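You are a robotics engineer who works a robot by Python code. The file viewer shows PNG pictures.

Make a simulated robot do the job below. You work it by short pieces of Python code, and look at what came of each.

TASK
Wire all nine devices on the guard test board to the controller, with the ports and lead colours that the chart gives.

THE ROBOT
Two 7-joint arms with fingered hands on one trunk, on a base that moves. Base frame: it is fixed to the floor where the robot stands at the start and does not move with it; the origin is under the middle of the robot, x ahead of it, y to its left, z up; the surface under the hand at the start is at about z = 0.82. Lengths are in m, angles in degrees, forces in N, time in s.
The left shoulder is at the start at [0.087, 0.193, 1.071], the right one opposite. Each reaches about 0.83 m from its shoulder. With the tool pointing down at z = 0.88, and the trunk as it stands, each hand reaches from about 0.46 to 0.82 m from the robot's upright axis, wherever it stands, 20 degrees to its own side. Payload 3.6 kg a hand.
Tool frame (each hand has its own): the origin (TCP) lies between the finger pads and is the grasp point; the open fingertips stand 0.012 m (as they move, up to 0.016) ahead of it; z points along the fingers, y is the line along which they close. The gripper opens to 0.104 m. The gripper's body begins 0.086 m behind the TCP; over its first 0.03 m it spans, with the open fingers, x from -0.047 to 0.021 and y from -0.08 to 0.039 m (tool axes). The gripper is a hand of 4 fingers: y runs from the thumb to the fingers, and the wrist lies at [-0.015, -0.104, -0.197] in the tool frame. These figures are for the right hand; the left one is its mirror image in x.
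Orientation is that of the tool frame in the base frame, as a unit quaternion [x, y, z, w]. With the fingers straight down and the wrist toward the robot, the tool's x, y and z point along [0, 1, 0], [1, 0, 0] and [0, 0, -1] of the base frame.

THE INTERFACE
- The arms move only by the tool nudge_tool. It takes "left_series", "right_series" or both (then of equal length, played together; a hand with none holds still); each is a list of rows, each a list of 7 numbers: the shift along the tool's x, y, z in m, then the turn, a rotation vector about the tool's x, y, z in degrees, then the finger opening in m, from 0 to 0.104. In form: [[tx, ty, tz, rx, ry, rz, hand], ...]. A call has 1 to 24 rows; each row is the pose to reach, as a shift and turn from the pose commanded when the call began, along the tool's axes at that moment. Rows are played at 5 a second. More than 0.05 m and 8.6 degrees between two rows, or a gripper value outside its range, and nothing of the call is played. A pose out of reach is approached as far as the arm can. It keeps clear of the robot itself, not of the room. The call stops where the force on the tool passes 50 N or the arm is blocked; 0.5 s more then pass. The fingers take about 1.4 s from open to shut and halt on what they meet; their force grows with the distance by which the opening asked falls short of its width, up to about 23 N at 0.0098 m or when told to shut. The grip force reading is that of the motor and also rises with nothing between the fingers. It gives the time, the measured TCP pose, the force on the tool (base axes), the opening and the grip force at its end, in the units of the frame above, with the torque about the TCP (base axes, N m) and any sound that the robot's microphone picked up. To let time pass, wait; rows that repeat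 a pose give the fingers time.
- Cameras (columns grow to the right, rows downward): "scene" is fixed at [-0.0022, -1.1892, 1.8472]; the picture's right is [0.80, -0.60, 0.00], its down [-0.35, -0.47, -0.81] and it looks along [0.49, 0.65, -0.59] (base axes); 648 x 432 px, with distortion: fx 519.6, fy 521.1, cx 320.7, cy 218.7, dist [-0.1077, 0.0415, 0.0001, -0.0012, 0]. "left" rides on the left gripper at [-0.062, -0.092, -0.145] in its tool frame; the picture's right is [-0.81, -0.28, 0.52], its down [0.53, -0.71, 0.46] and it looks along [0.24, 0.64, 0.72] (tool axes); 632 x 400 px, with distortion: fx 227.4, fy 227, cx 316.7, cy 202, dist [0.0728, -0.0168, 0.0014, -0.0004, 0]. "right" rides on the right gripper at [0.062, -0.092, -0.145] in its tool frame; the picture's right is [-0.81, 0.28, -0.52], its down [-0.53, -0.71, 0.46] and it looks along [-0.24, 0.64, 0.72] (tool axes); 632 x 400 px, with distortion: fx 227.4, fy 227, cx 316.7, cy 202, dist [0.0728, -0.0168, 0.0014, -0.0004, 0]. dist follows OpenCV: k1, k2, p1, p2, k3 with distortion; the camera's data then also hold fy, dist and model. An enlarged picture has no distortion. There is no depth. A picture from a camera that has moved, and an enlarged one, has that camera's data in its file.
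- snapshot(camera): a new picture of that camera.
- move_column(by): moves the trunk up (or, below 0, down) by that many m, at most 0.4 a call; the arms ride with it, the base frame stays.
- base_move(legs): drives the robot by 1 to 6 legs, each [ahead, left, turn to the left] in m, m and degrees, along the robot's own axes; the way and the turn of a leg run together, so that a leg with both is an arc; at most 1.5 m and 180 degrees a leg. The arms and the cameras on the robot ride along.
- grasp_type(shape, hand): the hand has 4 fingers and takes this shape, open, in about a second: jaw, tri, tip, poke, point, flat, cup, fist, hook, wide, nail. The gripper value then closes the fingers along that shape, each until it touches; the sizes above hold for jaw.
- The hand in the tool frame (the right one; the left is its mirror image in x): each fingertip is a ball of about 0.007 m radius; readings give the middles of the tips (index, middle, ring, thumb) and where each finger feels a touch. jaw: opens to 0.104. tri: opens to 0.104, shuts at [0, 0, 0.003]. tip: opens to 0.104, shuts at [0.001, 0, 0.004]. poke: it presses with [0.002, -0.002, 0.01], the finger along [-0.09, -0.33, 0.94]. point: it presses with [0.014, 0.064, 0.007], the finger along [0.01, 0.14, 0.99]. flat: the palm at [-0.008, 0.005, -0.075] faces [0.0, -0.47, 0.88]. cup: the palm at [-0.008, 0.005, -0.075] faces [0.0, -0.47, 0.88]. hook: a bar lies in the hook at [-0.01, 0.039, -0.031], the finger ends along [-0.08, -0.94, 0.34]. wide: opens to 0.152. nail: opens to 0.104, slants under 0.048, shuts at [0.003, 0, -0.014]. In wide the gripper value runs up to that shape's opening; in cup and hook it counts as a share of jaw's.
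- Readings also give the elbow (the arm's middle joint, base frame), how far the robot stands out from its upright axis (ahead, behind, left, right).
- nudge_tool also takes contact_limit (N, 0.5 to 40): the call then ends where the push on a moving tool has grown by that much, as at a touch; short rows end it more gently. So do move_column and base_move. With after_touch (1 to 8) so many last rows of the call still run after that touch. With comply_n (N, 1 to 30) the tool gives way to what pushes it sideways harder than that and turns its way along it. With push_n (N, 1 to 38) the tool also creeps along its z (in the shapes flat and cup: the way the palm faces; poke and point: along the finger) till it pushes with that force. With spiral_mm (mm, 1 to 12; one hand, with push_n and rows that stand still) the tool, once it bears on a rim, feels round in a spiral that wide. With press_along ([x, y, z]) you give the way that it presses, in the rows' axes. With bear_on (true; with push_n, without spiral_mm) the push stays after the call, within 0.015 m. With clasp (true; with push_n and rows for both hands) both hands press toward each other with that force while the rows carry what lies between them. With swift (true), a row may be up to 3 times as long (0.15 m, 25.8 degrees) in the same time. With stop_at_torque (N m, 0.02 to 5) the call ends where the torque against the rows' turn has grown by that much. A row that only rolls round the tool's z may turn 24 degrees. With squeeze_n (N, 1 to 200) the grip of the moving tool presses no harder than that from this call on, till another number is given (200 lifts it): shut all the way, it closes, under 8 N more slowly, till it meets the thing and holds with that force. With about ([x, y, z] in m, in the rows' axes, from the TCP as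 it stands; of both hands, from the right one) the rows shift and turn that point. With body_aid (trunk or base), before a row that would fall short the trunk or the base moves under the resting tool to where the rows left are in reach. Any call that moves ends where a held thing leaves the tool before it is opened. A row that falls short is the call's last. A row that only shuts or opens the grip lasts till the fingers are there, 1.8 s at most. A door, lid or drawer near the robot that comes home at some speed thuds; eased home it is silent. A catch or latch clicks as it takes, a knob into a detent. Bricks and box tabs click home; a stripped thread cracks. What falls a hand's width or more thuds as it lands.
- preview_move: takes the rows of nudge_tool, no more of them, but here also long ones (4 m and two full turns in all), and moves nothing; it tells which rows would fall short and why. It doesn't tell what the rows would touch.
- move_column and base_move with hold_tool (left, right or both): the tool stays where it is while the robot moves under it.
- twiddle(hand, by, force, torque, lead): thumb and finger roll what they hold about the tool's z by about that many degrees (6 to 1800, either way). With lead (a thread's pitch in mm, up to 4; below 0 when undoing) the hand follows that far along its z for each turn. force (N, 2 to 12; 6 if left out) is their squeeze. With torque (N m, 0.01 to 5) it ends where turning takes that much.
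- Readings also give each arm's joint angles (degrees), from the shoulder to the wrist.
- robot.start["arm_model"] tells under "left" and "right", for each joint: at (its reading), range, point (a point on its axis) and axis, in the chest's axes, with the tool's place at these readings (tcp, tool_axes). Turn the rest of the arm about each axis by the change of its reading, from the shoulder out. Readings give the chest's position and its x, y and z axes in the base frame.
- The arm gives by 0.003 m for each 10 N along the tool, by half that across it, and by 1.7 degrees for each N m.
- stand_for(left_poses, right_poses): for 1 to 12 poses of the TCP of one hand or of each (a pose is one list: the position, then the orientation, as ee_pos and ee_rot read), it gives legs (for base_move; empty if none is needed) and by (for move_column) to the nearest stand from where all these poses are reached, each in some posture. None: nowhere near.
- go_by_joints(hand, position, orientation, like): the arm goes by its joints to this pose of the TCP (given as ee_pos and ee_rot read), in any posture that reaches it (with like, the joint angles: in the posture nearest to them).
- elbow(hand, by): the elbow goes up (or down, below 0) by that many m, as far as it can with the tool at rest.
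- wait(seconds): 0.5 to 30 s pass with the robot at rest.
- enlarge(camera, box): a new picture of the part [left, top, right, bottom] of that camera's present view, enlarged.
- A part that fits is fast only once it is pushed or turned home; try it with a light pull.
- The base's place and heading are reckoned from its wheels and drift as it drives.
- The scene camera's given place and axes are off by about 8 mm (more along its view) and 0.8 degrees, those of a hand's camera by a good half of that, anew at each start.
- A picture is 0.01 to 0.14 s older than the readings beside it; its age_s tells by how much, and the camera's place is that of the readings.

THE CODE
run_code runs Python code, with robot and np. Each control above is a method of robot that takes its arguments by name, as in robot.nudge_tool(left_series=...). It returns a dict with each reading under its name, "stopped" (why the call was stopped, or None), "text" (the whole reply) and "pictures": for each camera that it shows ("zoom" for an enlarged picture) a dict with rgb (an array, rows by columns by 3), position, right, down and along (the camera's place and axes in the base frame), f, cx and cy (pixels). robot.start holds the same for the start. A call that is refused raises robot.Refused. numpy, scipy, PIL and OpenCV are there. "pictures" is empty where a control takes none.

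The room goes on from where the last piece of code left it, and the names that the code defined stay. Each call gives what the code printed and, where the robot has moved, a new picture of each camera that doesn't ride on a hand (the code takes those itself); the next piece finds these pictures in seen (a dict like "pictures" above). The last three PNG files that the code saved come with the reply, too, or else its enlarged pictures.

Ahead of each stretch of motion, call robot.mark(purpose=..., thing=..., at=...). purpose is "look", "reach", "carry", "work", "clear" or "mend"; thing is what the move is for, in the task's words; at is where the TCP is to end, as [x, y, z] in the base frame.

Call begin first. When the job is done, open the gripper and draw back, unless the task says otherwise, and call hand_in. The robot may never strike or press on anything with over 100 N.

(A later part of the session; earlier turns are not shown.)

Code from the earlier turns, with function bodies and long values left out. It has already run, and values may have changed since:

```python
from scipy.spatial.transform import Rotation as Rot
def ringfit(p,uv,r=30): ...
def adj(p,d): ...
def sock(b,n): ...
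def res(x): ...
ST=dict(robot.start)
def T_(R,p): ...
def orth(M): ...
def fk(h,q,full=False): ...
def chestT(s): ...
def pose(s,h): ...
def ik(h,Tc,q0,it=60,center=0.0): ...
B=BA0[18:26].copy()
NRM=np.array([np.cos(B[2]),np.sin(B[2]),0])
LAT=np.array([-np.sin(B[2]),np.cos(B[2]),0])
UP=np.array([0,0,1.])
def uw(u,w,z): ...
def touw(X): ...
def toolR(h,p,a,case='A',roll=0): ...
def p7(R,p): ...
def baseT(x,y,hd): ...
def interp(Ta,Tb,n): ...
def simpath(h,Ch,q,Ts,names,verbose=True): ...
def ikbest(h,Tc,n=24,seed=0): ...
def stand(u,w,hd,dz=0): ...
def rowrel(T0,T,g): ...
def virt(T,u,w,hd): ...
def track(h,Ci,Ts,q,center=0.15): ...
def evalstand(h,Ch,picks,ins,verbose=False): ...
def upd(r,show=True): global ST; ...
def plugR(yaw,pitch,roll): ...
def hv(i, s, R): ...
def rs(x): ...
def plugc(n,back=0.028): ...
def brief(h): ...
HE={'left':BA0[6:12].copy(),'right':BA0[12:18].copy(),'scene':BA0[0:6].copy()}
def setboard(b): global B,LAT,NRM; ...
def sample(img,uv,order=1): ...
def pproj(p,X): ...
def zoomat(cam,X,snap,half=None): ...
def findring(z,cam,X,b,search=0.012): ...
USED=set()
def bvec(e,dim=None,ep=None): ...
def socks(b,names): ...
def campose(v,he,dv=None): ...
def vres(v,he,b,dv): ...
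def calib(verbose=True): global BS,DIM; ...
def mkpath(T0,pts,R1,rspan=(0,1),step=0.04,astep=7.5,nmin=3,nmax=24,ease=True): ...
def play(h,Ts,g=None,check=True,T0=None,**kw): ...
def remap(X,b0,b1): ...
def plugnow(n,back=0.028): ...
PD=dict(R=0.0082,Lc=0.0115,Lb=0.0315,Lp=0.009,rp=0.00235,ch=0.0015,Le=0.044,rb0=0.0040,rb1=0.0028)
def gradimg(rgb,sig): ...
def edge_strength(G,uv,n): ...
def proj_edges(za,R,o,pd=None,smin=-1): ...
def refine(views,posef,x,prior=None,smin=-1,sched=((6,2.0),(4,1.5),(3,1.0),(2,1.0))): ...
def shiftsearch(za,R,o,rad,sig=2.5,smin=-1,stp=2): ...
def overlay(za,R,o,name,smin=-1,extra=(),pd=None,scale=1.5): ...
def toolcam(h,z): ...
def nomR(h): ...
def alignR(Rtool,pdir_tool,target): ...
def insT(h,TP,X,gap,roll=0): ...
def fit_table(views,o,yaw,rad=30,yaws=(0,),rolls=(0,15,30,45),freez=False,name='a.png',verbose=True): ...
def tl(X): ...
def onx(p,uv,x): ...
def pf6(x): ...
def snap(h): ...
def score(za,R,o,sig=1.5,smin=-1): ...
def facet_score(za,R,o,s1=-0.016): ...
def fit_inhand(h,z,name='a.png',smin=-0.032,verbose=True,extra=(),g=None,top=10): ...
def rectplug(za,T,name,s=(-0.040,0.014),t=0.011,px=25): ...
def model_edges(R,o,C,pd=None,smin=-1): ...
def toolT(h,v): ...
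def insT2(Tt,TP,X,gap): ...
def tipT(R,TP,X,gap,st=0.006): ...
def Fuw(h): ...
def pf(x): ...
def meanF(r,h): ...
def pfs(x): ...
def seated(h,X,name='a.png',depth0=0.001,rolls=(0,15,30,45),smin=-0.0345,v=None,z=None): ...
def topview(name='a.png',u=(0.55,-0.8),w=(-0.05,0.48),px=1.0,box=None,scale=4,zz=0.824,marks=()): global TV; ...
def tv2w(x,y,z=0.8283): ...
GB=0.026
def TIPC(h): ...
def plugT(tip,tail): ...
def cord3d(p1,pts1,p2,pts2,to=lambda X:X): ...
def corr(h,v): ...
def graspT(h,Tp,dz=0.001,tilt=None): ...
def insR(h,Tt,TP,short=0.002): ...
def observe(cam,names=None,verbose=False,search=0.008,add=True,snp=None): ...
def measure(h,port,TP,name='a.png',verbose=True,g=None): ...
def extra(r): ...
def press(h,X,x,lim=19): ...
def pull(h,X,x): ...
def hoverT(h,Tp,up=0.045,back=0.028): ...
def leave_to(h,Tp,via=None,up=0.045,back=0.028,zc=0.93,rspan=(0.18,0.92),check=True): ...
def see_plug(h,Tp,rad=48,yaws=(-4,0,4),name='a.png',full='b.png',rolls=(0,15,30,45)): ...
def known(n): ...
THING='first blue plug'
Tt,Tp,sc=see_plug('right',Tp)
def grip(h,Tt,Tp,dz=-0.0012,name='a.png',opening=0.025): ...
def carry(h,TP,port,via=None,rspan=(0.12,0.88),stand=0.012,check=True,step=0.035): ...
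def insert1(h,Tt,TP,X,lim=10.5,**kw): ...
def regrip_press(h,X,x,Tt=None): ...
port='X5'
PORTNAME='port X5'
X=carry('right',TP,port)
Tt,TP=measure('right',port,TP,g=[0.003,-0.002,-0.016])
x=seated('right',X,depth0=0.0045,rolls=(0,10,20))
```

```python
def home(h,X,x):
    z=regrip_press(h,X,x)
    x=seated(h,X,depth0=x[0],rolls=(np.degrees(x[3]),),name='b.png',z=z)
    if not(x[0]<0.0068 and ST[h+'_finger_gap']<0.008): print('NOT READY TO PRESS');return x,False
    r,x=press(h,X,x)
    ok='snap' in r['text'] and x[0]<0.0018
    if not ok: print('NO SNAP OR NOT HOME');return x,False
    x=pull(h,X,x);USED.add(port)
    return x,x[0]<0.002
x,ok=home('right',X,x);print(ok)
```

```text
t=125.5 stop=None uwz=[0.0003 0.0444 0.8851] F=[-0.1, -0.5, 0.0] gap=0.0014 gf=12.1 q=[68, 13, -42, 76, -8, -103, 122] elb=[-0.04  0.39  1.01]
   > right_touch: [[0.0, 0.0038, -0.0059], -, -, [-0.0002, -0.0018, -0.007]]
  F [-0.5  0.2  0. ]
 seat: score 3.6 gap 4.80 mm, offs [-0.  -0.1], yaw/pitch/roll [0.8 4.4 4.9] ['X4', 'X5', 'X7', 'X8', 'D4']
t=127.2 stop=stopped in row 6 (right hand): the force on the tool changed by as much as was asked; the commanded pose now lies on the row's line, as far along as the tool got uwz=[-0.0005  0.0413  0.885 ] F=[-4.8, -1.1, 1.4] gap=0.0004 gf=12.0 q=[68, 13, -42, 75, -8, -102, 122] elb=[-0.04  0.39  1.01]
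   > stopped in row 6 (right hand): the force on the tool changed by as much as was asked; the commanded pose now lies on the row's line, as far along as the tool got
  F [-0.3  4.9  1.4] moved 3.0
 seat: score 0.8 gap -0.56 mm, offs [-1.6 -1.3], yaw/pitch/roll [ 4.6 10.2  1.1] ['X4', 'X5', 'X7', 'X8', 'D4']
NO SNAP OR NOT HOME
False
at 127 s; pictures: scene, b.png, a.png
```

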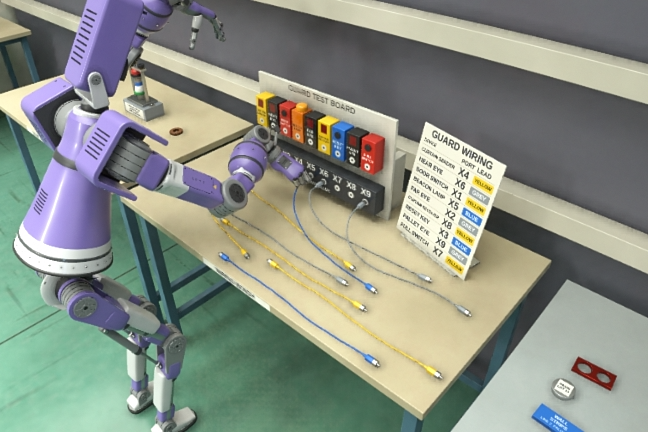

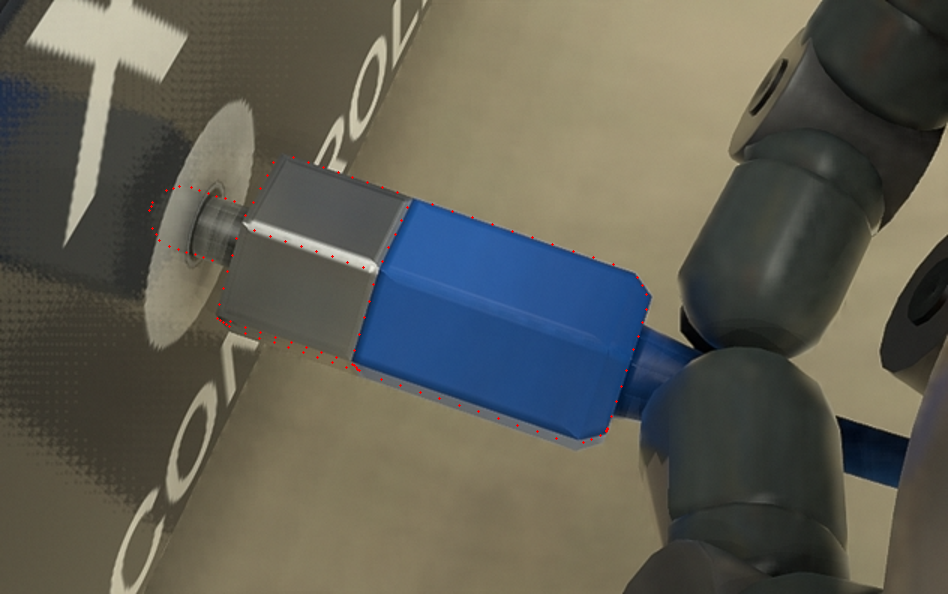

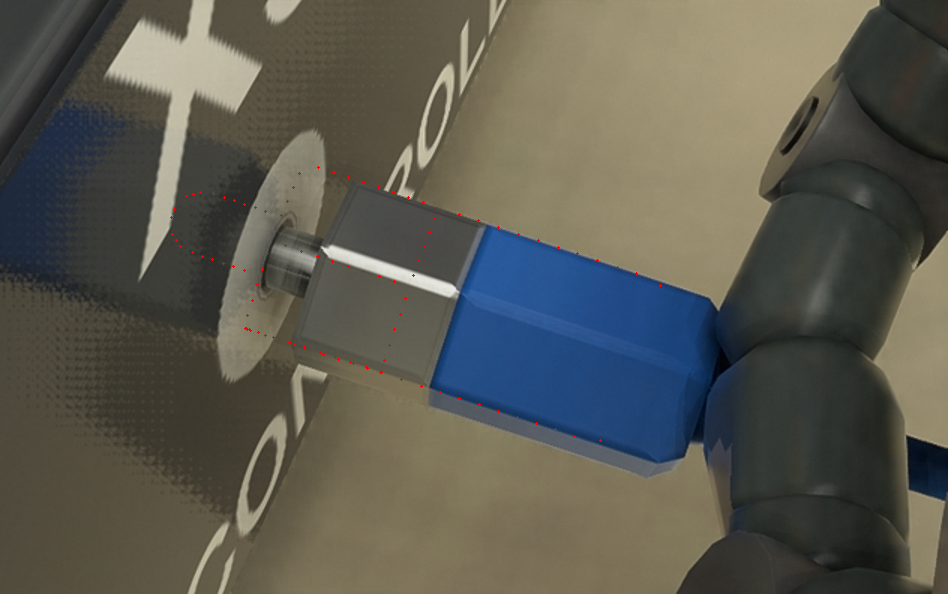

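```python
def seated(h,X,name='a.png',depth0=0.001,rolls=(0,15,30,45),smin=-0.0345,v=None,z=None,wide=False):
    if z is None: s=snap(h);z=zoomat(h,X-0.018*NRM,s)
    if v is None: v=observe(h,search=0.005,add=False)
    za=adj(z,HE[h]+v['dv'])
    def pfs(x): return plugR(B[2]+x[1],x[2],x[3]),X-x[0]*NRM+(x[0]+0.002)*(LAT*-x[1]+UP*-x[2])+LAT*x[4]+UP*x[5],None
    out=[];sch=((10,2.5),(6,2.0),(4,1.5),(3,1.0),(2,1.0))
    def run(x0,sch=sch):
        x=refine([za],pfs,x0,lambda x:np.r_[x[4:]/0.0004,x[1:3]/0.15],smin,sched=sch)
        out.append((score(za,*pfs(x)[:2],1.0,smin)-facet_score(za,*pfs(x)[:2]),x))
    for rl in rolls:
      for d0 in (depth0-0.001,depth0+0.0005,depth0+0.002): run([d0,0,0,np.radians(rl),0,0])
    if wide or max(t[0] for t in out)<3:
        c=[]
        for d0 in np.arange(0,0.009,0.0005):
          for yw in range(-8,9,2):
            for pt in (-4,0,4,8,12):
                x0=np.r_[d0,np.radians([yw,pt,rolls[0]]),0,0];c.append((score(za,*pfs(x0)[:2],2.0,smin)-facet_score(za,*pfs(x0)[:2]),x0))
        c.sort(key=lambda t:-t[0])
        for _,x0 in c[:8]: run(x0)
    rng=np.random.default_rng(1)
    for _ in range(8): run(max(out,key=lambda t:t[0])[1]+rng.normal(size=6)*[0.0004,0.02,0.03,0.08,0.0002,0.0002],sch[2:])
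    sc,x=max(out,key=lambda t:t[0])
    print(f' seat: score {sc:.1f} gap {x[0]*1000:.2f} mm, offs {np.round(x[4:]*1000,1)}, yaw/pitch/roll {np.round(np.degrees(x[1:4]),1)}',list(v['ob']))
    if name: overlay(za,*pfs(x)[:2],name,smin,scale=1.1)
    global LASTSEAT;LASTSEAT=(T_(*pfs(x)[:2]),toolT(h,v))
    return x
x=seated('right',X,depth0=0.005,rolls=(10,20),wide=True)
Tpl,Tt=LASTSEAT;bt=Tpl[:3,3]-0.041*Tpl[:3,0];print((touw(bt)-touw(X))*1000,(np.linalg.inv(Tt)@np.r_[bt,1])[:3]*1000)
```

```text
seat: score 4.4 gap 4.42 mm, offs [ 0.  -0.1], yaw/pitch/roll [2.7 7.  9.4] ['X4', 'X5', 'X7', 'X8', 'D4']
[-2.2155 45.0771 -5.8401] [ 0.3791  0.6276 -7.4358]
at 127 s; pictures: a.png
```

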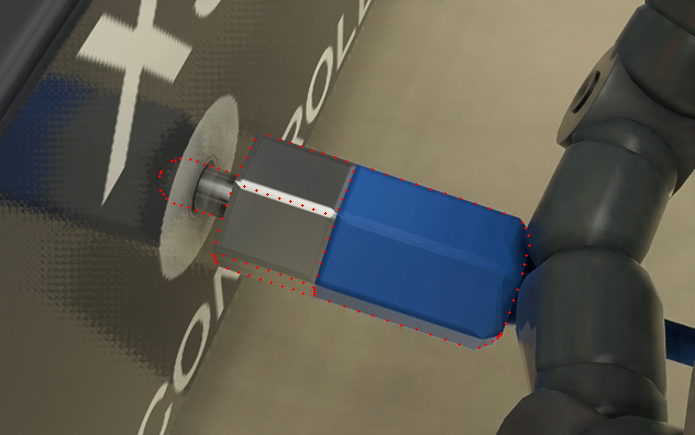

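```python
BOOT=lambda h:np.array([0.0028*(1 if h=='right' else -1),-0.001,-0.0145])
def take_boot(h,X,x,droop=0.003,side=0.0,Tt=None,opening=0.018,n=3):
    if Tt is None: Tt=toolT(h,observe(h,add=False))
    f=max(0,Fuw(h)[1]);Tcmd=T_(Tt[:3,:3],Tt[:3,3]+0.00045*f*NRM)
    pt=X-(x[0]+0.034+0.009)*NRM-droop*UP+side*LAT
    Rg=toolR(h,NRM,25);Tg=T_(Rg,pt-Rg@BOOT(h))
    Tb=T_(Tt[:3,:3],Tt[:3,3]+0.0003*NRM*(n==3));I=interp(Tb,Tg,n)
    r=play(h,[Tb,Tb]+I+[Tg],[opening]*(n+2)+[0.0],T0=Tcmd,check=False,squeeze_n=12);print('  F',Fuw(h))
    s=snap(h);return zoomat(h,X-0.024*NRM,s)
def press(h,X,x,lim=20):
    Tpl,Tt=LASTSEAT;bt=Tpl[:3,3]-0.041*Tpl[:3,0];e=X-bt;e-=(e@NRM)*NRM
    print('  boot off axis',np.round(-e@LAT*1000,1),np.round(-e[2]*1000,1),'boot in tool',np.round((np.linalg.inv(Tt)@np.r_[bt,1])[:3]*1000,1))
    e=e*min(1,0.005/np.linalg.norm(e))*0.9
    T0=pose(ST,h);n=int(np.ceil((x[0]+0.017)/0.0025));Ts=[T_(T0[:3,:3],T0[:3,3]+NRM*(k*0.0025-0.0015)+e*min(1,0.7*k)) for k in np.arange(1,n+1)]
    r=play(h,Ts,0.0,check=False,contact_limit=lim);print('  F',Fuw(h),'moved',np.round((pose(ST,h)[:3,3]-T0[:3,3])@NRM*1000,1))
    x=seated(h,X,depth0=0.001,rolls=(np.degrees(x[3]),),smin=-0.0325)
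    return r,x
robot.mark(purpose='mend',thing='cocked blue plug in port X5',at=[float(v) for v in pose(ST,'right')[:3,3]-0.006*UP])
z=take_boot('right',X,x,droop=0.005,side=-0.0012,opening=0.015,n=2)
x=seated('right',X,depth0=x[0],rolls=(np.degrees(x[3]),),name='b.png',z=z,wide=True)
Tpl,Tt=LASTSEAT;bt=Tpl[:3,3]-0.041*Tpl[:3,0];print((touw(bt)-touw(X))*1000,(np.linalg.inv(Tt)@np.r_[bt,1])[:3]*1000)
```

```text
t=129.4 stop=None uwz=[-0.0014  0.0436  0.8778] F=[-0.1, -0.7, 0.1] gap=0.0024 gf=12.3 q=[68, 13, -42, 75, -8, -102, 122] elb=[-0.04  0.39  1.01]
   > right_touch: [[0.0051, 0.002, -0.0141], -, -, [0.003, -0.0049, -0.0148]]
  F [-0.7  0.2  0.1]
 seat: score 4.1 gap 4.75 mm, offs [ 0.1 -0.2], yaw/pitch/roll [-1.3  3.7  9.4] ['X4', 'X5', 'X7', 'X8']
[ 1.2524 45.6555 -3.2514] [  5.2746  -2.8589 -15.3149]
at 129 s; pictures: scene, b.png
```

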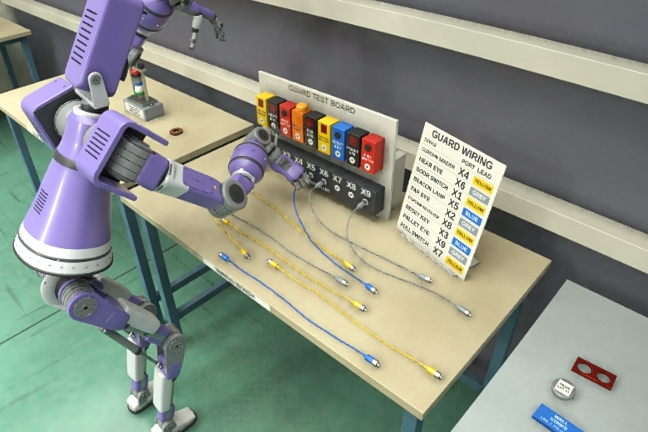

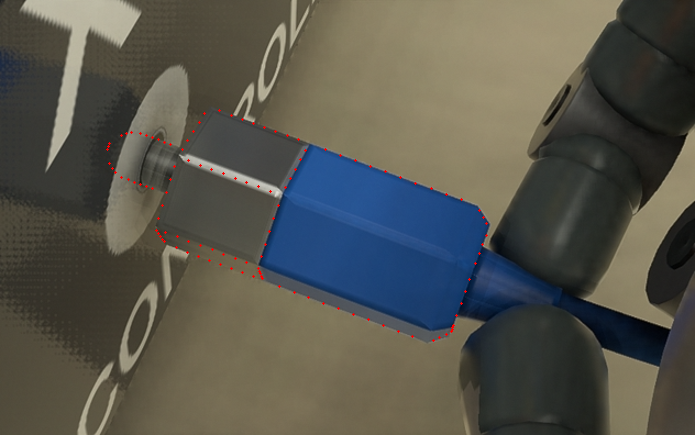

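```python
robot.mark(purpose='work',thing='press first blue plug home in port X5',at=[float(v) for v in pose(ST,'right')[:3,3]+0.003*UP+0.007*NRM])
r,x=press('right',X,x)
```

```text
boot off axis 1.3 -3.3 boot in tool [  5.3  -2.9 -15.3]
t=131.5 stop=stopped in row 8 (right hand): the force on the tool changed by as much as was asked; the commanded pose now lies on the row's line, as far along as the tool got uwz=[-0.0036  0.0378  0.8794] F=[-6.5, -2.3, 0.1] gap=0.0018 gf=11.9 q=[68, 12, -41, 73, -9, -101, 121] elb=[-0.04  0.38  1.02]
   > right_touch: [[0.0055, 0.0017, -0.0138], -, -, [0.0019, -0.0052, -0.0147]]
   > heard: snap
   > stopped in row 8 (right hand): the force on the tool changed by as much as was asked; the commanded pose now lies on the row's line, as far along as the tool got
  F [-1.1  6.8  0.1] moved 5.8
 seat: score 2.7 gap 0.02 mm, offs [-2.5 -2.7], yaw/pitch/roll [-1.2 -0.7 -1.8] ['X4', 'X7', 'X8']
at 132 s; pictures: scene, a.png
```

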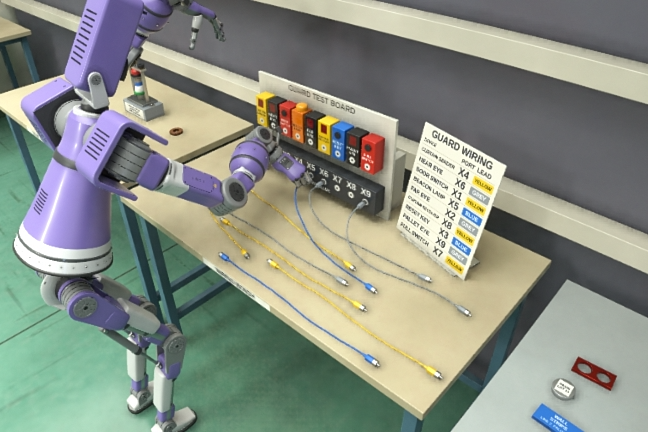

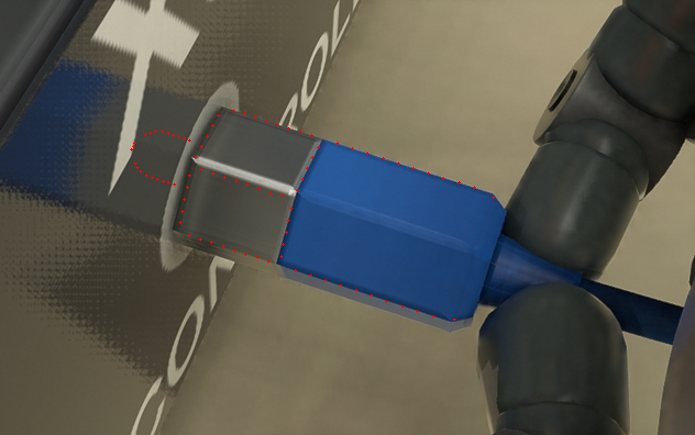

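```python
x[3]=np.radians(9);x=pull('right',X,x);USED.add('X5')
THING='first yellow plug';Tp=known('y4a')
r=leave_to('right',Tp)
Tt,Tp,sc=see_plug('right',Tp)
```

```text
t=132.2 stop=None uwz=[-0.0025  0.0407  0.8814] F=[6.2, -0.1, 0.0] gap=0.0003 gf=22.8 q=[68, 12, -41, 74, -9, -102, 121] elb=[-0.04  0.39  1.01]
   > right_touch: [[0.0047, 0.0012, -0.0136], -, -, [0.0033, -0.0051, -0.0152]]
  pull [-1.2 -6.1  0. ]
 seat: score 2.3 gap 0.36 mm, offs [-0.1 -0.3], yaw/pitch/roll [-1.6 -0.9 10.1] ['X4', 'X5', 'X7', 'X8']
t=137.6 stop=None uwz=[0.1737 0.1428 0.8611] F=[-0.8, 0.1, -0.2] gap=0.0257 gf=0.0 q=[57, 30, -52, 105, 23, -62, 72] elb=[-0.12  0.46  0.99]
  plug score 9.70 uwz [0.2218 0.1293 0.8293] ypr [92.1  0.  28.6] moved [ 0.7 -0.   0. ]
  sockets ['X1', 'X2', 'X3', 'X4'] [ 0.76  0.55 -0.25 -0.05  0.02  0.05]
at 138 s; pictures: scene, c.png, b.png, a.png
```

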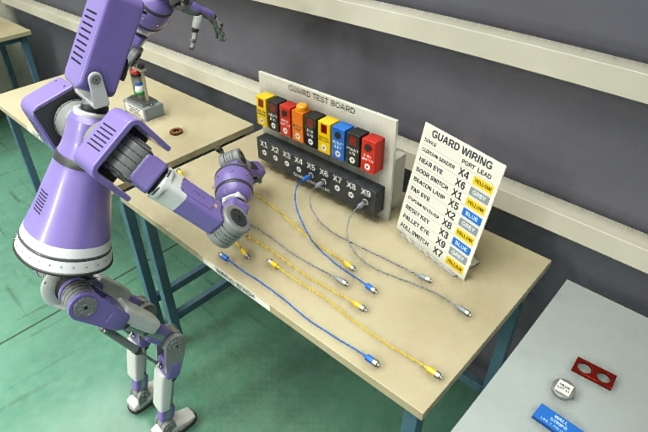

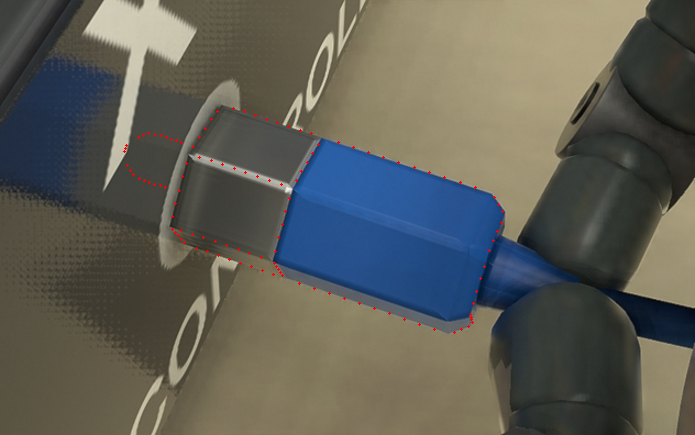

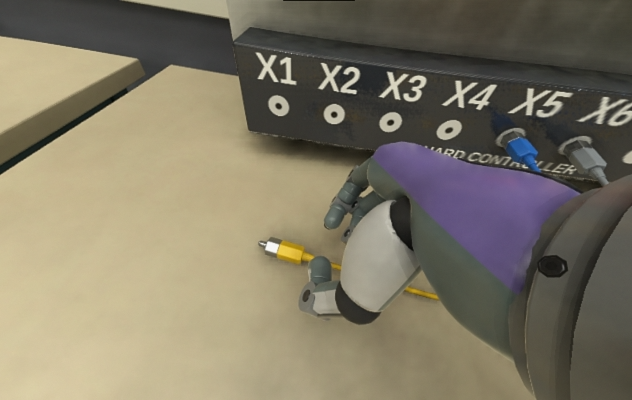

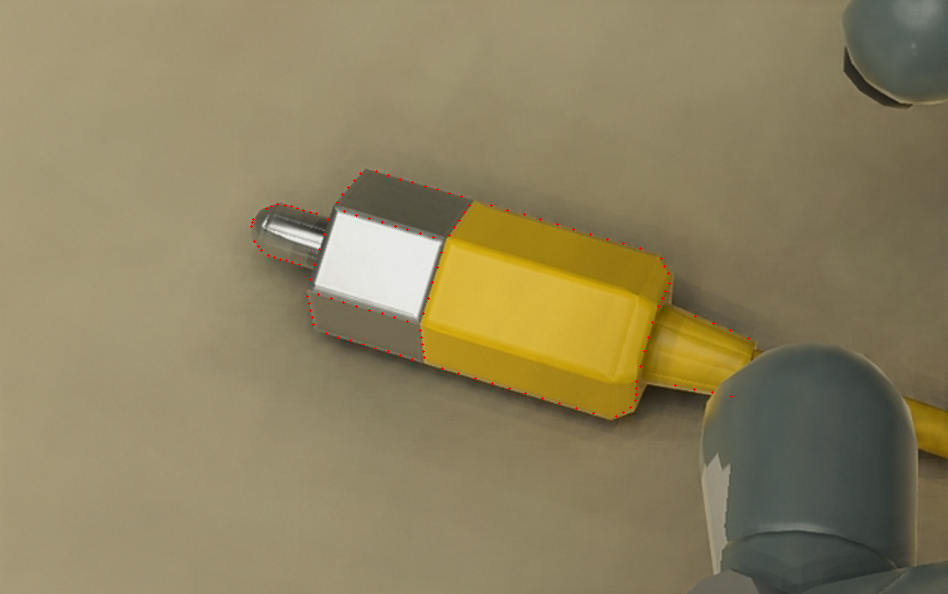

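```python
def TPnom(h): 
    m=1 if h=='right' else -1
    R=nomR(h)@plugR(np.radians(4*m),np.radians(3.5),0);return T_(R,np.array([0.003*m,-0.002,-0.0155])+GB*R[:,0])
def prev(h,Ts):
    T0=pose(ST,h);t=robot.preview_move(**{h+'_series':[rowrel(T0,T,0.01) for T in Ts]})['text'].split('\n')[0];print('  preview:',t);return 'every row' in t
Tg=graspT('right',Tp)
for pt in ('X4','X2','X1'):
    prev('right',[Tg,T_(Tg[:3,:3],Tg[:3,3]+0.05*UP),insT('right',TPnom('right'),sock(B,pt),0.03),insT('right',TPnom('right'),sock(B,pt),-0.012)])
```

```text
preview: every row is in reach
  preview: every row is in reach
  preview: right hand would fall short: row 4 (row 4: joint 2 at its end (1 is at the shoulder); short by 0.04 m and 0.0 degrees; the last pose is in reach with the trunk moved by -0.1 m; with body_aid the robot looks for a place from which the rows are in reach)
at 138 s; pictures: scene
```

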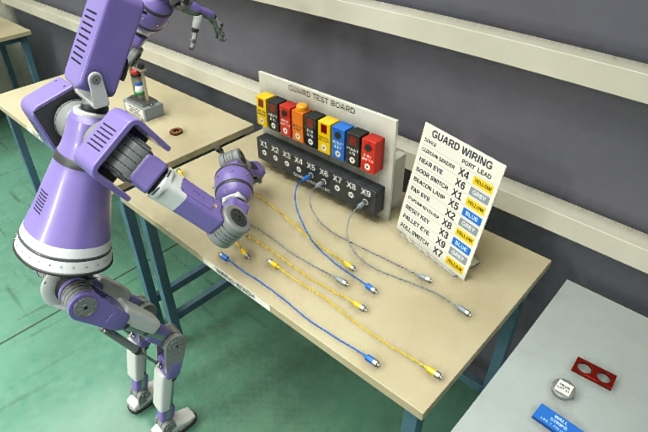

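```python
def goodgrip(h,TP):
    g=TP[:3,3]-GB*TP[:3,0];return g[2]<-0.0148 and 0.007<ST[h+'_finger_gap']<0.0145 and ST[h+'_grasp_force']>5
TP,sc=grip('right',Tt,Tp,name='b.png')
port='X4';PORTNAME='port X4'
if goodgrip('right',TP):
    X=carry('right',TP,port)
    Tt,TP=measure('right',port,TP,g=[0.003,-0.002,-0.016]);print(insR('right',Tt,TP)[1:])
```

```text
t=139.0 stop=None uwz=[0.1985 0.1313 0.814 ] F=[0.0, 0.2, 4.1] gap=0.025 gf=0.1 q=[55, 24, -54, 95, 18, -56, 71] elb=[-0.1   0.45  0.98]
   > right_touch: [[-0.0027, 0.0164, -0.0069], [-0.0116, 0.0, -0.0238], -, [-0.0021, -0.0227, -0.0077]]
t=139.8 stop=None uwz=[0.1984 0.1313 0.814 ] F=[0.3, 0.0, 2.2] gap=0.0141 gf=6.4 q=[55, 24, -54, 95, 18, -56, 71] elb=[-0.1   0.45  0.98]
   > right_touch: [[0.002, 0.0111, -0.011], [-0.0117, 0.0001, -0.0242], -, [0.0011, -0.0119, -0.011]]
  F [-0.1 -0.3  2.2]
  score 6.92 (8.92,2.00) front [26.1 -1.8 -4.8] ypr [-0.2  2.1 29.9] grip pt [  2.5  -1.9 -15.7]
  score 6.82 (9.02,2.20) front [26.3 -2.3 -5.7] ypr [ -0.2   1.6 -29.5] grip pt [  2.8  -2.4 -16.8]
  score 4.45 (7.12,2.67) front [25.5 -2.8 -3.9] ypr [ 2.3 -0.7 37.3] grip pt [  2.5  -1.8 -15.9]
t=143.5 stop=None uwz=[0.0591 0.0417 0.8813] F=[-0.5, -0.1, -0.3] gap=0.01 gf=5.4 q=[68, 2, -39, 70, -17, -103, 121] elb=[0.02 0.38 1.01]
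   > right_touch: [[0.0038, 0.0066, -0.0156], -, -, [0.0034, -0.0082, -0.0132]]
  score 5.64 (8.77,3.13) front [27.1 -1.7 -6. ] ypr [-1.3  7.1  9.8] grip pt [  2.7  -2.3 -14.9]
  score 4.89 (8.72,3.83) front [27.  -1.1 -5.1] ypr [-0.4  8.  74. ] grip pt [  2.4  -1.3 -13.5]
 sockets ['X3', 'X4', 'X7', 'X8'] dv [-0.9  -0.56  0.14  0.14 -0.04  0.02] cost 1.8
 tip-socket uwz mm [ 1.01 11.15  1.81] axis lat,up deg [-0.9  5. ]
(np.float64(0.0), np.float64(0.014553959589470375))
at 144 s; pictures: scene, b.png, a.png
```

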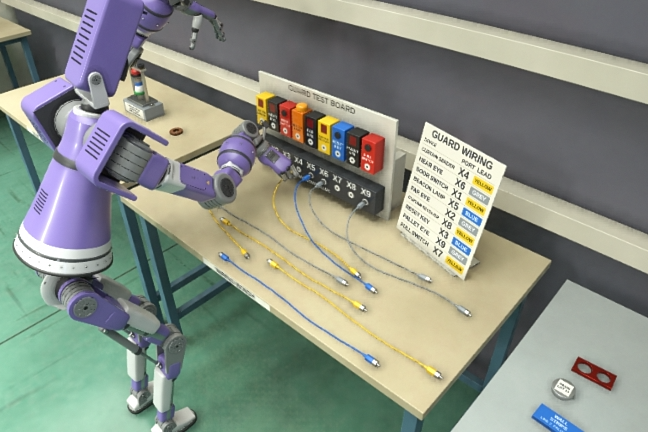

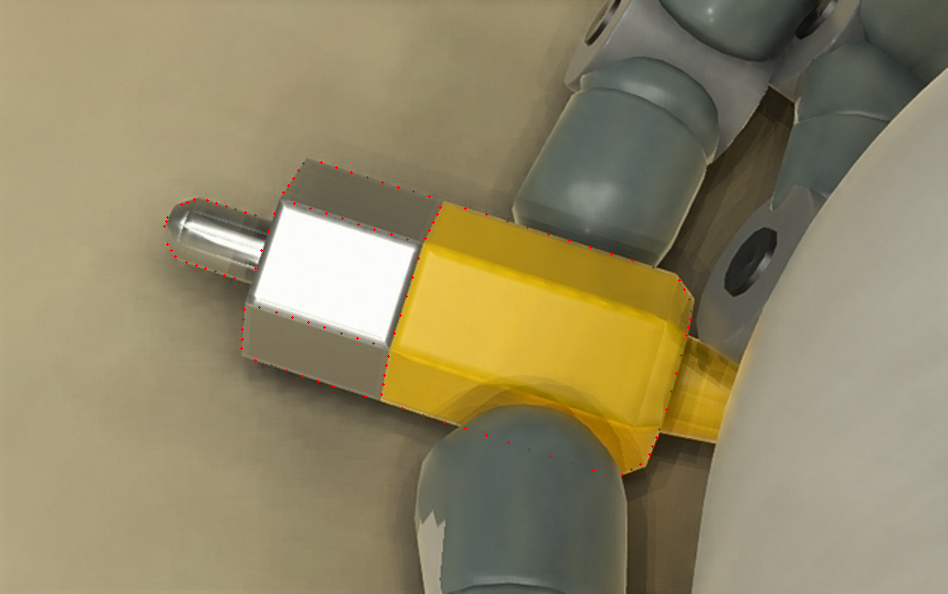

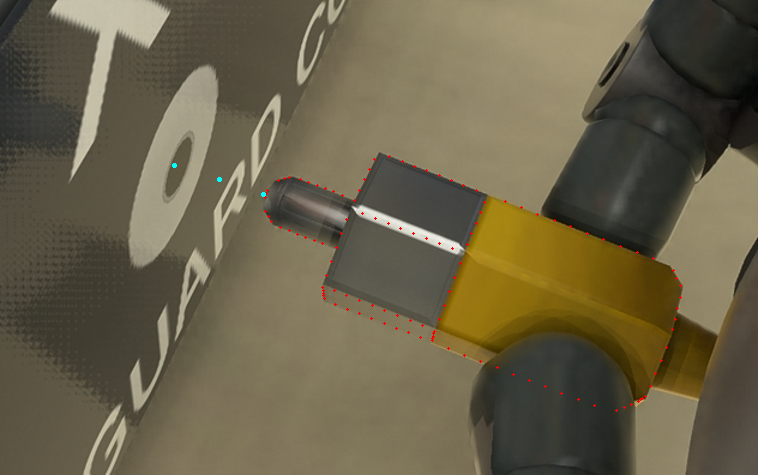

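```python
def home(h,X,x,droop=0.0035):
    robot.mark(purpose='work',thing='press '+THING+' home in '+PORTNAME,at=[float(v) for v in X-0.037*NRM-0.015*UP])
    z=take_boot(h,X,x,droop=droop);roll=x[3]
    x=seated(h,X,depth0=x[0],rolls=(np.degrees(roll),),name='b.png',z=z)
    Tpl,Tt=LASTSEAT;bz=(np.linalg.inv(Tt)@np.r_[Tpl[:3,3]-0.041*Tpl[:3,0],1])[2]
    if not(0.002<x[0]<0.0068 and ST[h+'_finger_gap']<0.008 and -0.019<bz<-0.0105): print('NOT READY TO PRESS',bz);return x,False
    roll=x[3];r,x=press(h,X,x)
    ok='snap' in r['text'] and x[0]<0.0018
    if not ok: print('NO SNAP OR NOT HOME');return x,False
    x[3]=roll;x=pull(h,X,x);USED.add(port)
    return x,x[0]<0.002
def plug_in(h,Tt,TP,X):
    r=insert1(h,Tt,TP,X,squeeze_n=21)
    roll=np.degrees(Rot.from_matrix((Tt@TP)[:3,:3]).as_euler('ZYX')[2])
    x=seated(h,X,depth0=0.0045,rolls=(roll,roll-8,roll+8),name='a.png')
    if x[0]>0.0056 or np.abs(x[1:3]).max()>np.radians(7): print('NOT IN ENOUGH');return x,False
    return home(h,X,x)
x,ok=plug_in('right',Tt,TP,X);print(ok)
```

```text
t=146.3 stop=stopped in row 10 (right hand): the force on the tool changed by as much as was asked; the commanded pose now lies on the row's line, as far along as the tool got uwz=[0.0584 0.0256 0.8812] F=[-0.9, 0.6, -0.5] gap=0.0084 gf=21.6 q=[73, 0, -37, 59, -14, -101, 117] elb=[0.03 0.37 1.03]
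   > right_touch: [[0.004, 0.0066, -0.0126], -, -, [0.0049, -0.0088, -0.0122]]
   > stopped in row 10 (right hand): the force on the tool changed by as much as was asked; the commanded pose now lies on the row's line, as far along as the tool got
  lean 0.0 F [ 0.7  0.8 -0.5]
 seat: score 4.1 gap 3.18 mm, offs [0.1 0.1], yaw/pitch/roll [0.2 0.5 7.9] ['X3', 'X4', 'X7', 'D3']
t=149.9 stop=None uwz=[0.0573 0.0448 0.8778] F=[-7.1, -6.2, -0.1] gap=0.0023 gf=12.1 q=[67, 2, -38, 70, -18, -103, 121] elb=[0.02 0.38 1.01]
   > right_touch: [[0.0132, 0.0026, -0.0104], -, -, [0.0059, -0.0054, -0.015]]
  F [-4.9  8.1 -0.1]
 seat: score 2.1 gap 3.04 mm, offs [0.1 0.1], yaw/pitch/roll [-0.6 -1.7  7. ] ['X3', 'X4', 'X7', 'X8']
  boot off axis 0.6 1.5 boot in tool [  9.8  -4.4 -17.1]
t=151.9 stop=stopped in row 7 (right hand): the force on the tool changed by as much as was asked; the commanded pose now lies on the row's line, as far along as the tool got uwz=[0.0535 0.0414 0.8749] F=[-7.6, -2.4, 1.2] gap=0.0025 gf=12.0 q=[68, 2, -37, 67, -18, -102, 122] elb=[0.02 0.38 1.01]
   > right_touch: [[0.0119, 0.0009, -0.0124], -, -, [0.0054, -0.0067, -0.0165]]
   > heard: snap
   > stopped in row 7 (right hand): the force on the tool changed by as much as was asked; the commanded pose now lies on the row's line, as far along as the tool got
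  F [-1.   7.9  1.2] moved 3.4
 seat: score 2.2 gap 0.70 mm, offs [ 0.1 -0. ], yaw/pitch/roll [-1.  -1.1  8.2] ['X3', 'X7', 'X8']
t=152.9 stop=None uwz=[0.0556 0.0442 0.8747] F=[6.9, 0.2, 0.1] gap=0.0 gf=22.9 q=[67, 2, -37, 69, -18, -103, 121] elb=[0.02 0.38 1.01]
   > right_touch: [[0.0071, -0.0003, -0.0157], -, -, [0.0065, -0.006, -0.0158]]
  pull [-1.  -6.8  0.1]
 seat: score 2.7 gap 0.50 mm, offs [0.3 0.4], yaw/pitch/roll [0.6 1.  9.2] ['X3', 'X4', 'X7', 'X8']
True
at 153 s; pictures: scene, b.png, a.png, c.png
```

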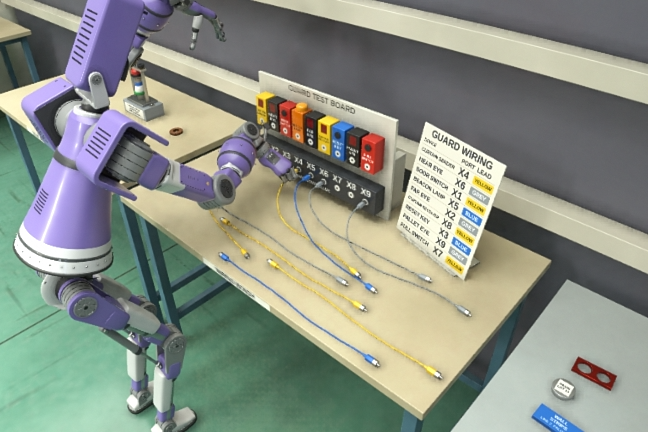

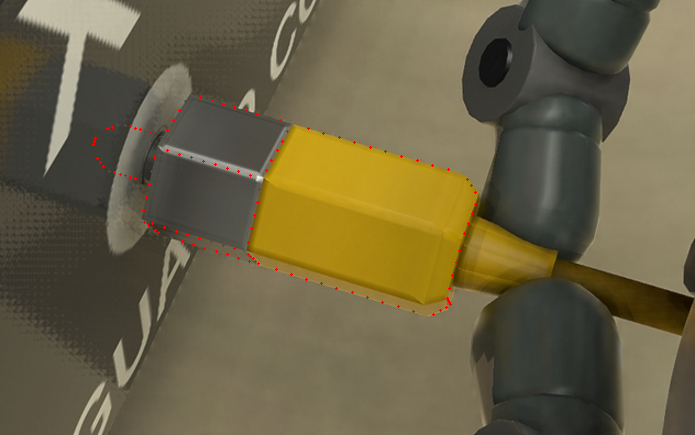

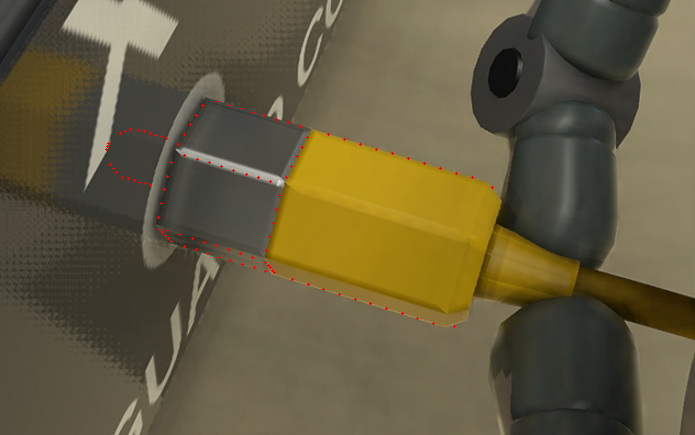

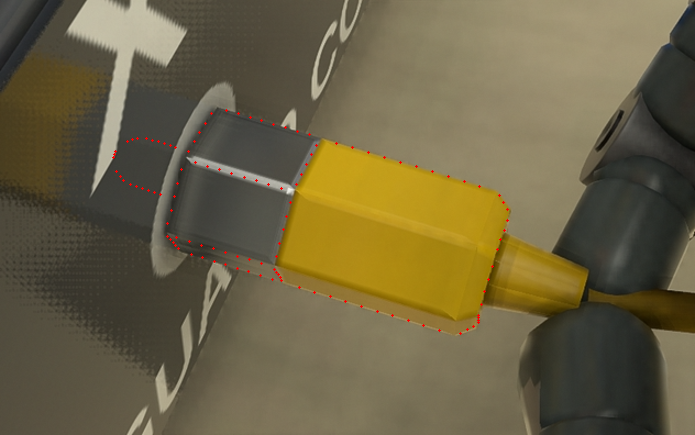

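```python
THING='third grey plug';Tp=known('g1a')
r=leave_to('right',Tp);print(ST['right_fingertips'])
Tt,Tp,sc=see_plug('right',Tp)
Tg=graspT('right',Tp);prev('right',[Tg,T_(Tg[:3,:3],Tg[:3,3]+0.05*UP),insT('right',TPnom('right'),sock(B,'X2'),0.03),insT('right',TPnom('right'),sock(B,'X2'),-0.012)])
```

```text
t=158.5 stop=None uwz=[0.1538 0.2847 0.8599] F=[0.7, -0.5, 0.7] gap=0.0257 gf=0.0 q=[35, 42, -45, 132, 18, -65, 70] elb=[-0.18  0.56  0.98]
[[0.0028, 0.0197, -0.0134], [-0.0083, -0.0023, -0.0472], [-0.0244, -0.0072, -0.0559], [0.0026, -0.0207, -0.0139]]
  plug score 9.77 uwz [0.2037 0.2761 0.8293] ypr [100.3  -0.   32.2] moved [ 1.1 -0.4 -0. ]
  sockets ['X1', 'X2', 'X3', 'X7'] [ 0.62  0.    0.18 -0.    0.   -0.01]
  preview: every row is in reach
at 159 s; pictures: scene, b.png, a.png
```

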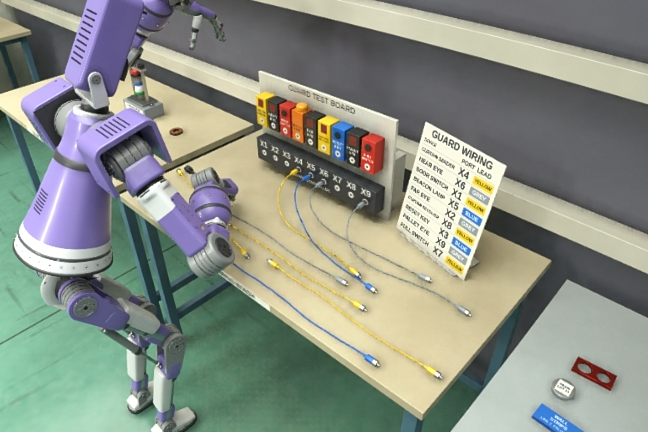

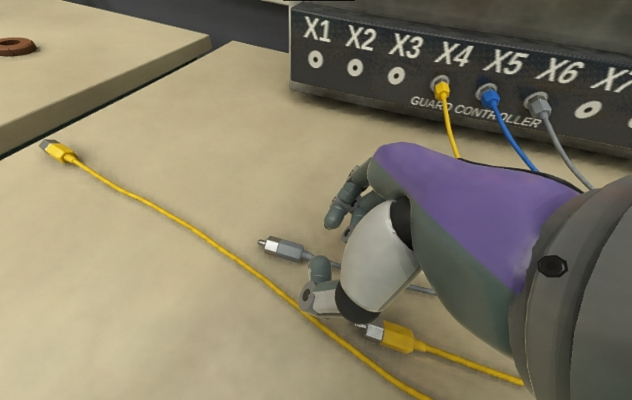

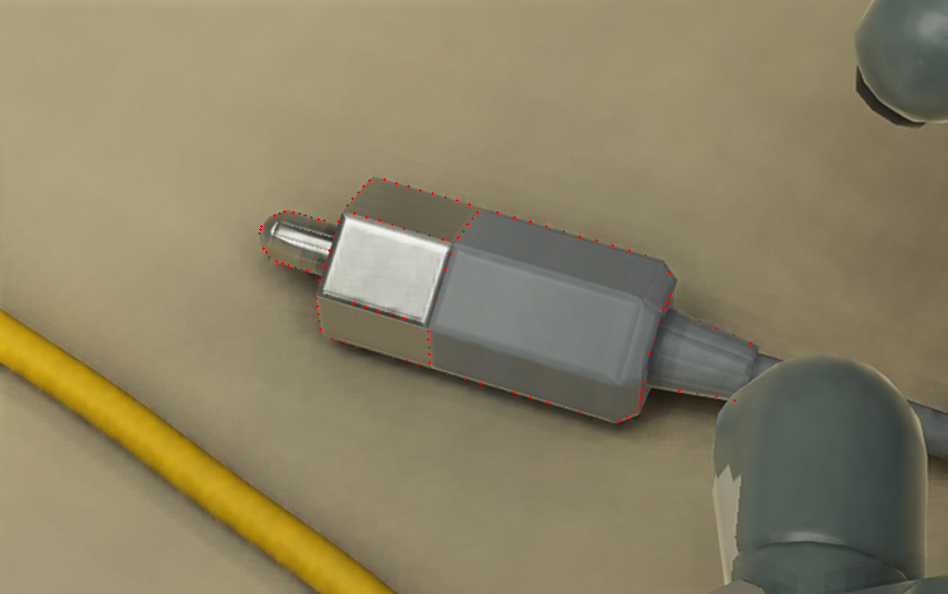

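```python
TP,sc=grip('right',Tt,Tp,name='b.png')
port='X2';PORTNAME='port X2'
if goodgrip('right',TP):
    X=carry('right',TP,port)
    Tt,TP=measure('right',port,TP,g=[0.003,-0.002,-0.016]);print(insR('right',Tt,TP)[1:])
    prev('right',[pose(ST,'right')@np.linalg.inv(Tt)@tipT(insR('right',Tt,TP)[0],TP,X,-0.012)])
```

```text
t=160.1 stop=None uwz=[0.1815 0.2766 0.8145] F=[0.1, 0.7, 1.8] gap=0.0255 gf=0.0 q=[34, 36, -48, 123, 13, -58, 68] elb=[-0.15  0.56  0.96]
   > right_touch: [-, [-0.012, 0.0008, -0.0241], -, -]
t=161.2 stop=None uwz=[0.1816 0.2769 0.8143] F=[-1.5, -0.2, 1.7] gap=0.011 gf=7.6 q=[34, 36, -48, 123, 13, -59, 68] elb=[-0.15  0.56  0.96]
   > right_touch: [[0.0046, 0.0065, -0.0148], -, -, [0.0018, -0.0099, -0.0128]]
  F [0.1 1.5 1.7]
  score 6.41 (9.13,2.72) front [24.9 -3.5 -4. ] ypr [ 1.7 -0.4 25.5] grip pt [  1.8  -2.7 -16. ]
  score 6.02 (8.81,2.80) front [25.2 -4.2 -5.2] ypr [ 1.6 -1.  26. ] grip pt [  2.2  -3.4 -17.4]
  score 5.79 (8.76,2.97) front [24.7 -2.9 -3.1] ypr [ 2.1 -0.5 27.8] grip pt [  1.7  -2.  -15.1]
t=165.3 stop=None uwz=[0.1755 0.0413 0.8839] F=[-0.7, 0.5, -1.1] gap=0.0088 gf=5.6 q=[77, -12, -50, 50, -13, -103, 137] elb=[0.1  0.36 1.05]
   > right_touch: [[0.0037, 0.0059, -0.0145], -, -, [0.0027, -0.0088, -0.0126]]
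  score 5.87 (8.56,2.68) front [26.1 -4.9 -5.8] ypr [ 5.1  4.  10. ] grip pt [  2.3  -2.6 -15.9]
  score 4.55 (7.70,3.15) front [26.4 -5.6 -7.1] ypr [ 6.   4.2 13.4] grip pt [  2.6  -2.9 -17.1]
  score 3.97 (7.40,3.43) front [25.5 -3.1 -2.8] ypr [ 6.1  5.7 15.9] grip pt [  1.4  -0.4 -12.2]
 sockets ['X1', 'X2', 'X3', 'X7', 'X8', 'D1'] dv [-0.38  0.43  1.11  0.    0.05  0.07] cost 1.9
 tip-socket uwz mm [ 0.18 11.22  5.07] axis lat,up deg [3.2 4.6]
(np.float64(0.9038117370303896), np.float64(0.014498416017769595))
  preview: every row is in reach
at 165 s; pictures: scene, b.png, a.png
```

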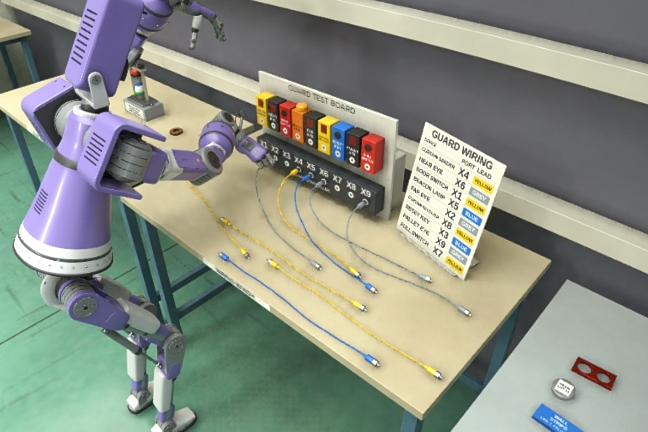

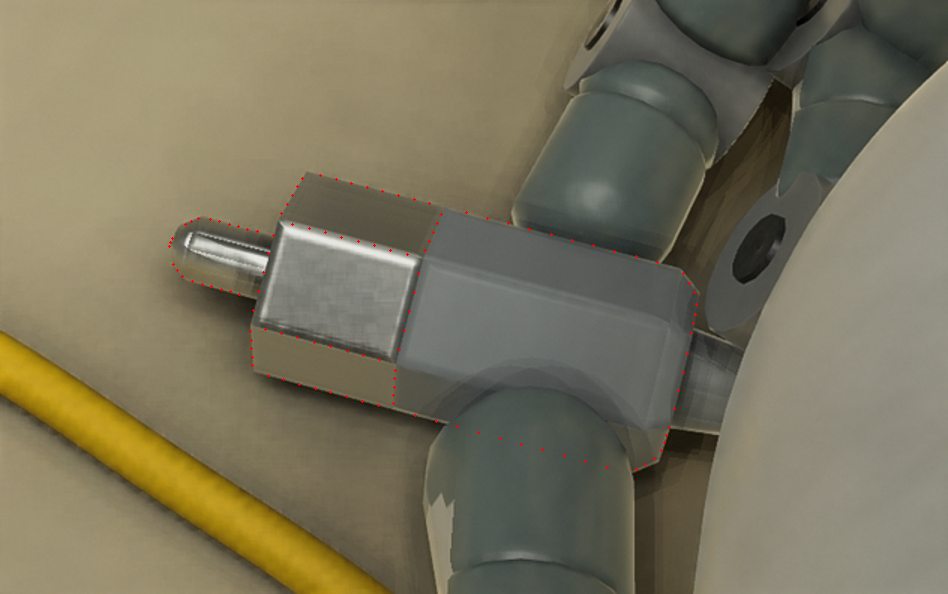

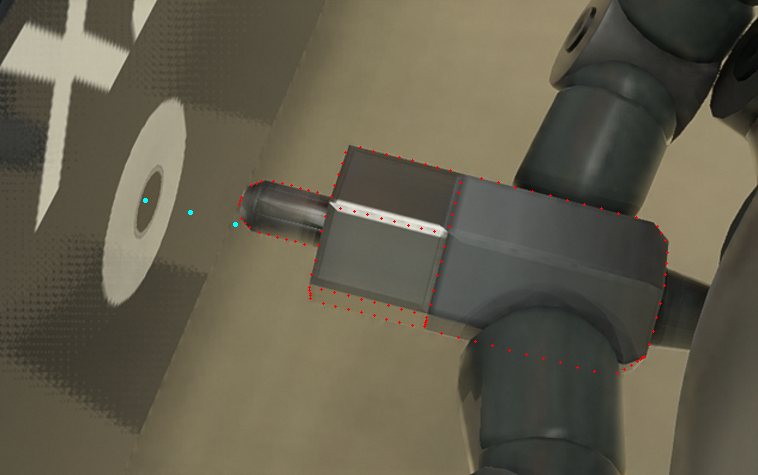

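```python
import functools
take_boot0=take_boot
def take_boot(h,X,x,droop=0.003,side=0.0,Tt=None,opening=0.02,n=3): return take_boot0(h,X,x,droop,side,Tt,opening,n)
def home(h,X,x,droop=0.003):
    robot.mark(purpose='work',thing='press '+THING+' home in '+PORTNAME,at=[float(v) for v in X-0.037*NRM-0.015*UP])
    z=take_boot(h,X,x,droop=droop if x[0]>0.0038 else 0.002);roll=x[3]
    x=seated(h,X,depth0=x[0],rolls=(np.degrees(roll),),name='b.png',z=z)
    Tpl,Tt=LASTSEAT;bz=(np.linalg.inv(Tt)@np.r_[Tpl[:3,3]-0.041*Tpl[:3,0],1])[2]
    if not(0.002<x[0]<0.0068 and ST[h+'_finger_gap']<0.008 and -0.019<bz<-0.0105): print('NOT READY TO PRESS',bz);return x,False
    roll=x[3];r,x=press(h,X,x)
    ok='snap' in r['text'] and x[0]<0.0018
    if not ok: print('NO SNAP OR NOT HOME');return x,False
    x[3]=roll;x=pull(h,X,x);USED.add(port)
    return x,x[0]<0.002
x,ok=plug_in('right',Tt,TP,X);print(ok)
```

```text
t=168.1 stop=stopped in row 10 (right hand): the force on the tool changed by as much as was asked; the commanded pose now lies on the row's line, as far along as the tool got uwz=[0.1763 0.0236 0.8786] F=[-5.2, -1.9, 0.2] gap=0.0086 gf=21.4 q=[91, -21, -63, 18, 9, -91, 142] elb=[0.14 0.35 1.12]
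   > right_touch: [[0.0041, 0.0056, -0.0133], -, -, [0.0016, -0.008, -0.0142]]
   > stopped in row 10 (right hand): the force on the tool changed by as much as was asked; the commanded pose now lies on the row's line, as far along as the tool got
  lean 0.9 F [-1.   5.5  0.2]
 seat: score 4.4 gap 4.05 mm, offs [0.1 0.1], yaw/pitch/roll [0.1 2.9 8.5] ['X1', 'X2', 'X3', 'D1']
t=171.1 stop=None uwz=[0.1786 0.0434 0.8791] F=[-1.5, -1.3, 0.0] gap=0.0005 gf=12.3 q=[86, -7, -72, 49, 14, -102, 146] elb=[0.07 0.34 1.08]
   > right_touch: [[0.0035, 0.0011, -0.0132], -, -, [0.0032, -0.0054, -0.0144]]
  F [-1.   1.7  0. ]
 seat: score 3.2 gap 4.92 mm, offs [-2.6 -3.3], yaw/pitch/roll [-5.5 -3.2  0. ] ['X1', 'X2', 'X3', 'X7', 'X8']
  boot off axis 2.0 -0.6 boot in tool [  6.2  -3.3 -14.6]
t=173.2 stop=stopped in row 8 (right hand): the force on the tool changed by as much as was asked; the commanded pose now lies on the row's line, as far along as the tool got uwz=[0.1773 0.0388 0.8806] F=[-5.6, -4.5, 1.0] gap=0.0009 gf=12.2 q=[91, -8, -82, 45, 26, -99, 149] elb=[0.08 0.33 1.1 ]
   > right_touch: [[0.004, 0.002, -0.0129], -, -, [0.0013, -0.0051, -0.015]]
   > heard: snap
   > stopped in row 8 (right hand): the force on the tool changed by as much as was asked; the commanded pose now lies on the row's line, as far along as the tool got
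  F [-3.5  6.3  1. ] moved 4.6
 seat: score 2.6 gap 1.13 mm, offs [-0.2 -0.5], yaw/pitch/roll [-2.8 -2.3  8.7] ['X1', 'X2', 'X3', 'D1']
t=173.9 stop=None uwz=[0.1784 0.0411 0.8816] F=[5.8, -0.1, 0.1] gap=0.0002 gf=23.2 q=[90, -7, -82, 48, 26, -100, 150] elb=[0.07 0.33 1.11]
   > right_touch: [[0.0061, 0.001, -0.0122], -, -, [0.0033, -0.0044, -0.0131]]
  pull [-1.1 -5.7  0.1]
 seat: score 2.9 gap 0.19 mm, offs [-0.9 -1.8], yaw/pitch/roll [-1.   1.1 10.7] ['X1', 'X2', 'X3', 'X7', 'X8']
True
at 174 s; pictures: scene, b.png, a.png, c.png
```

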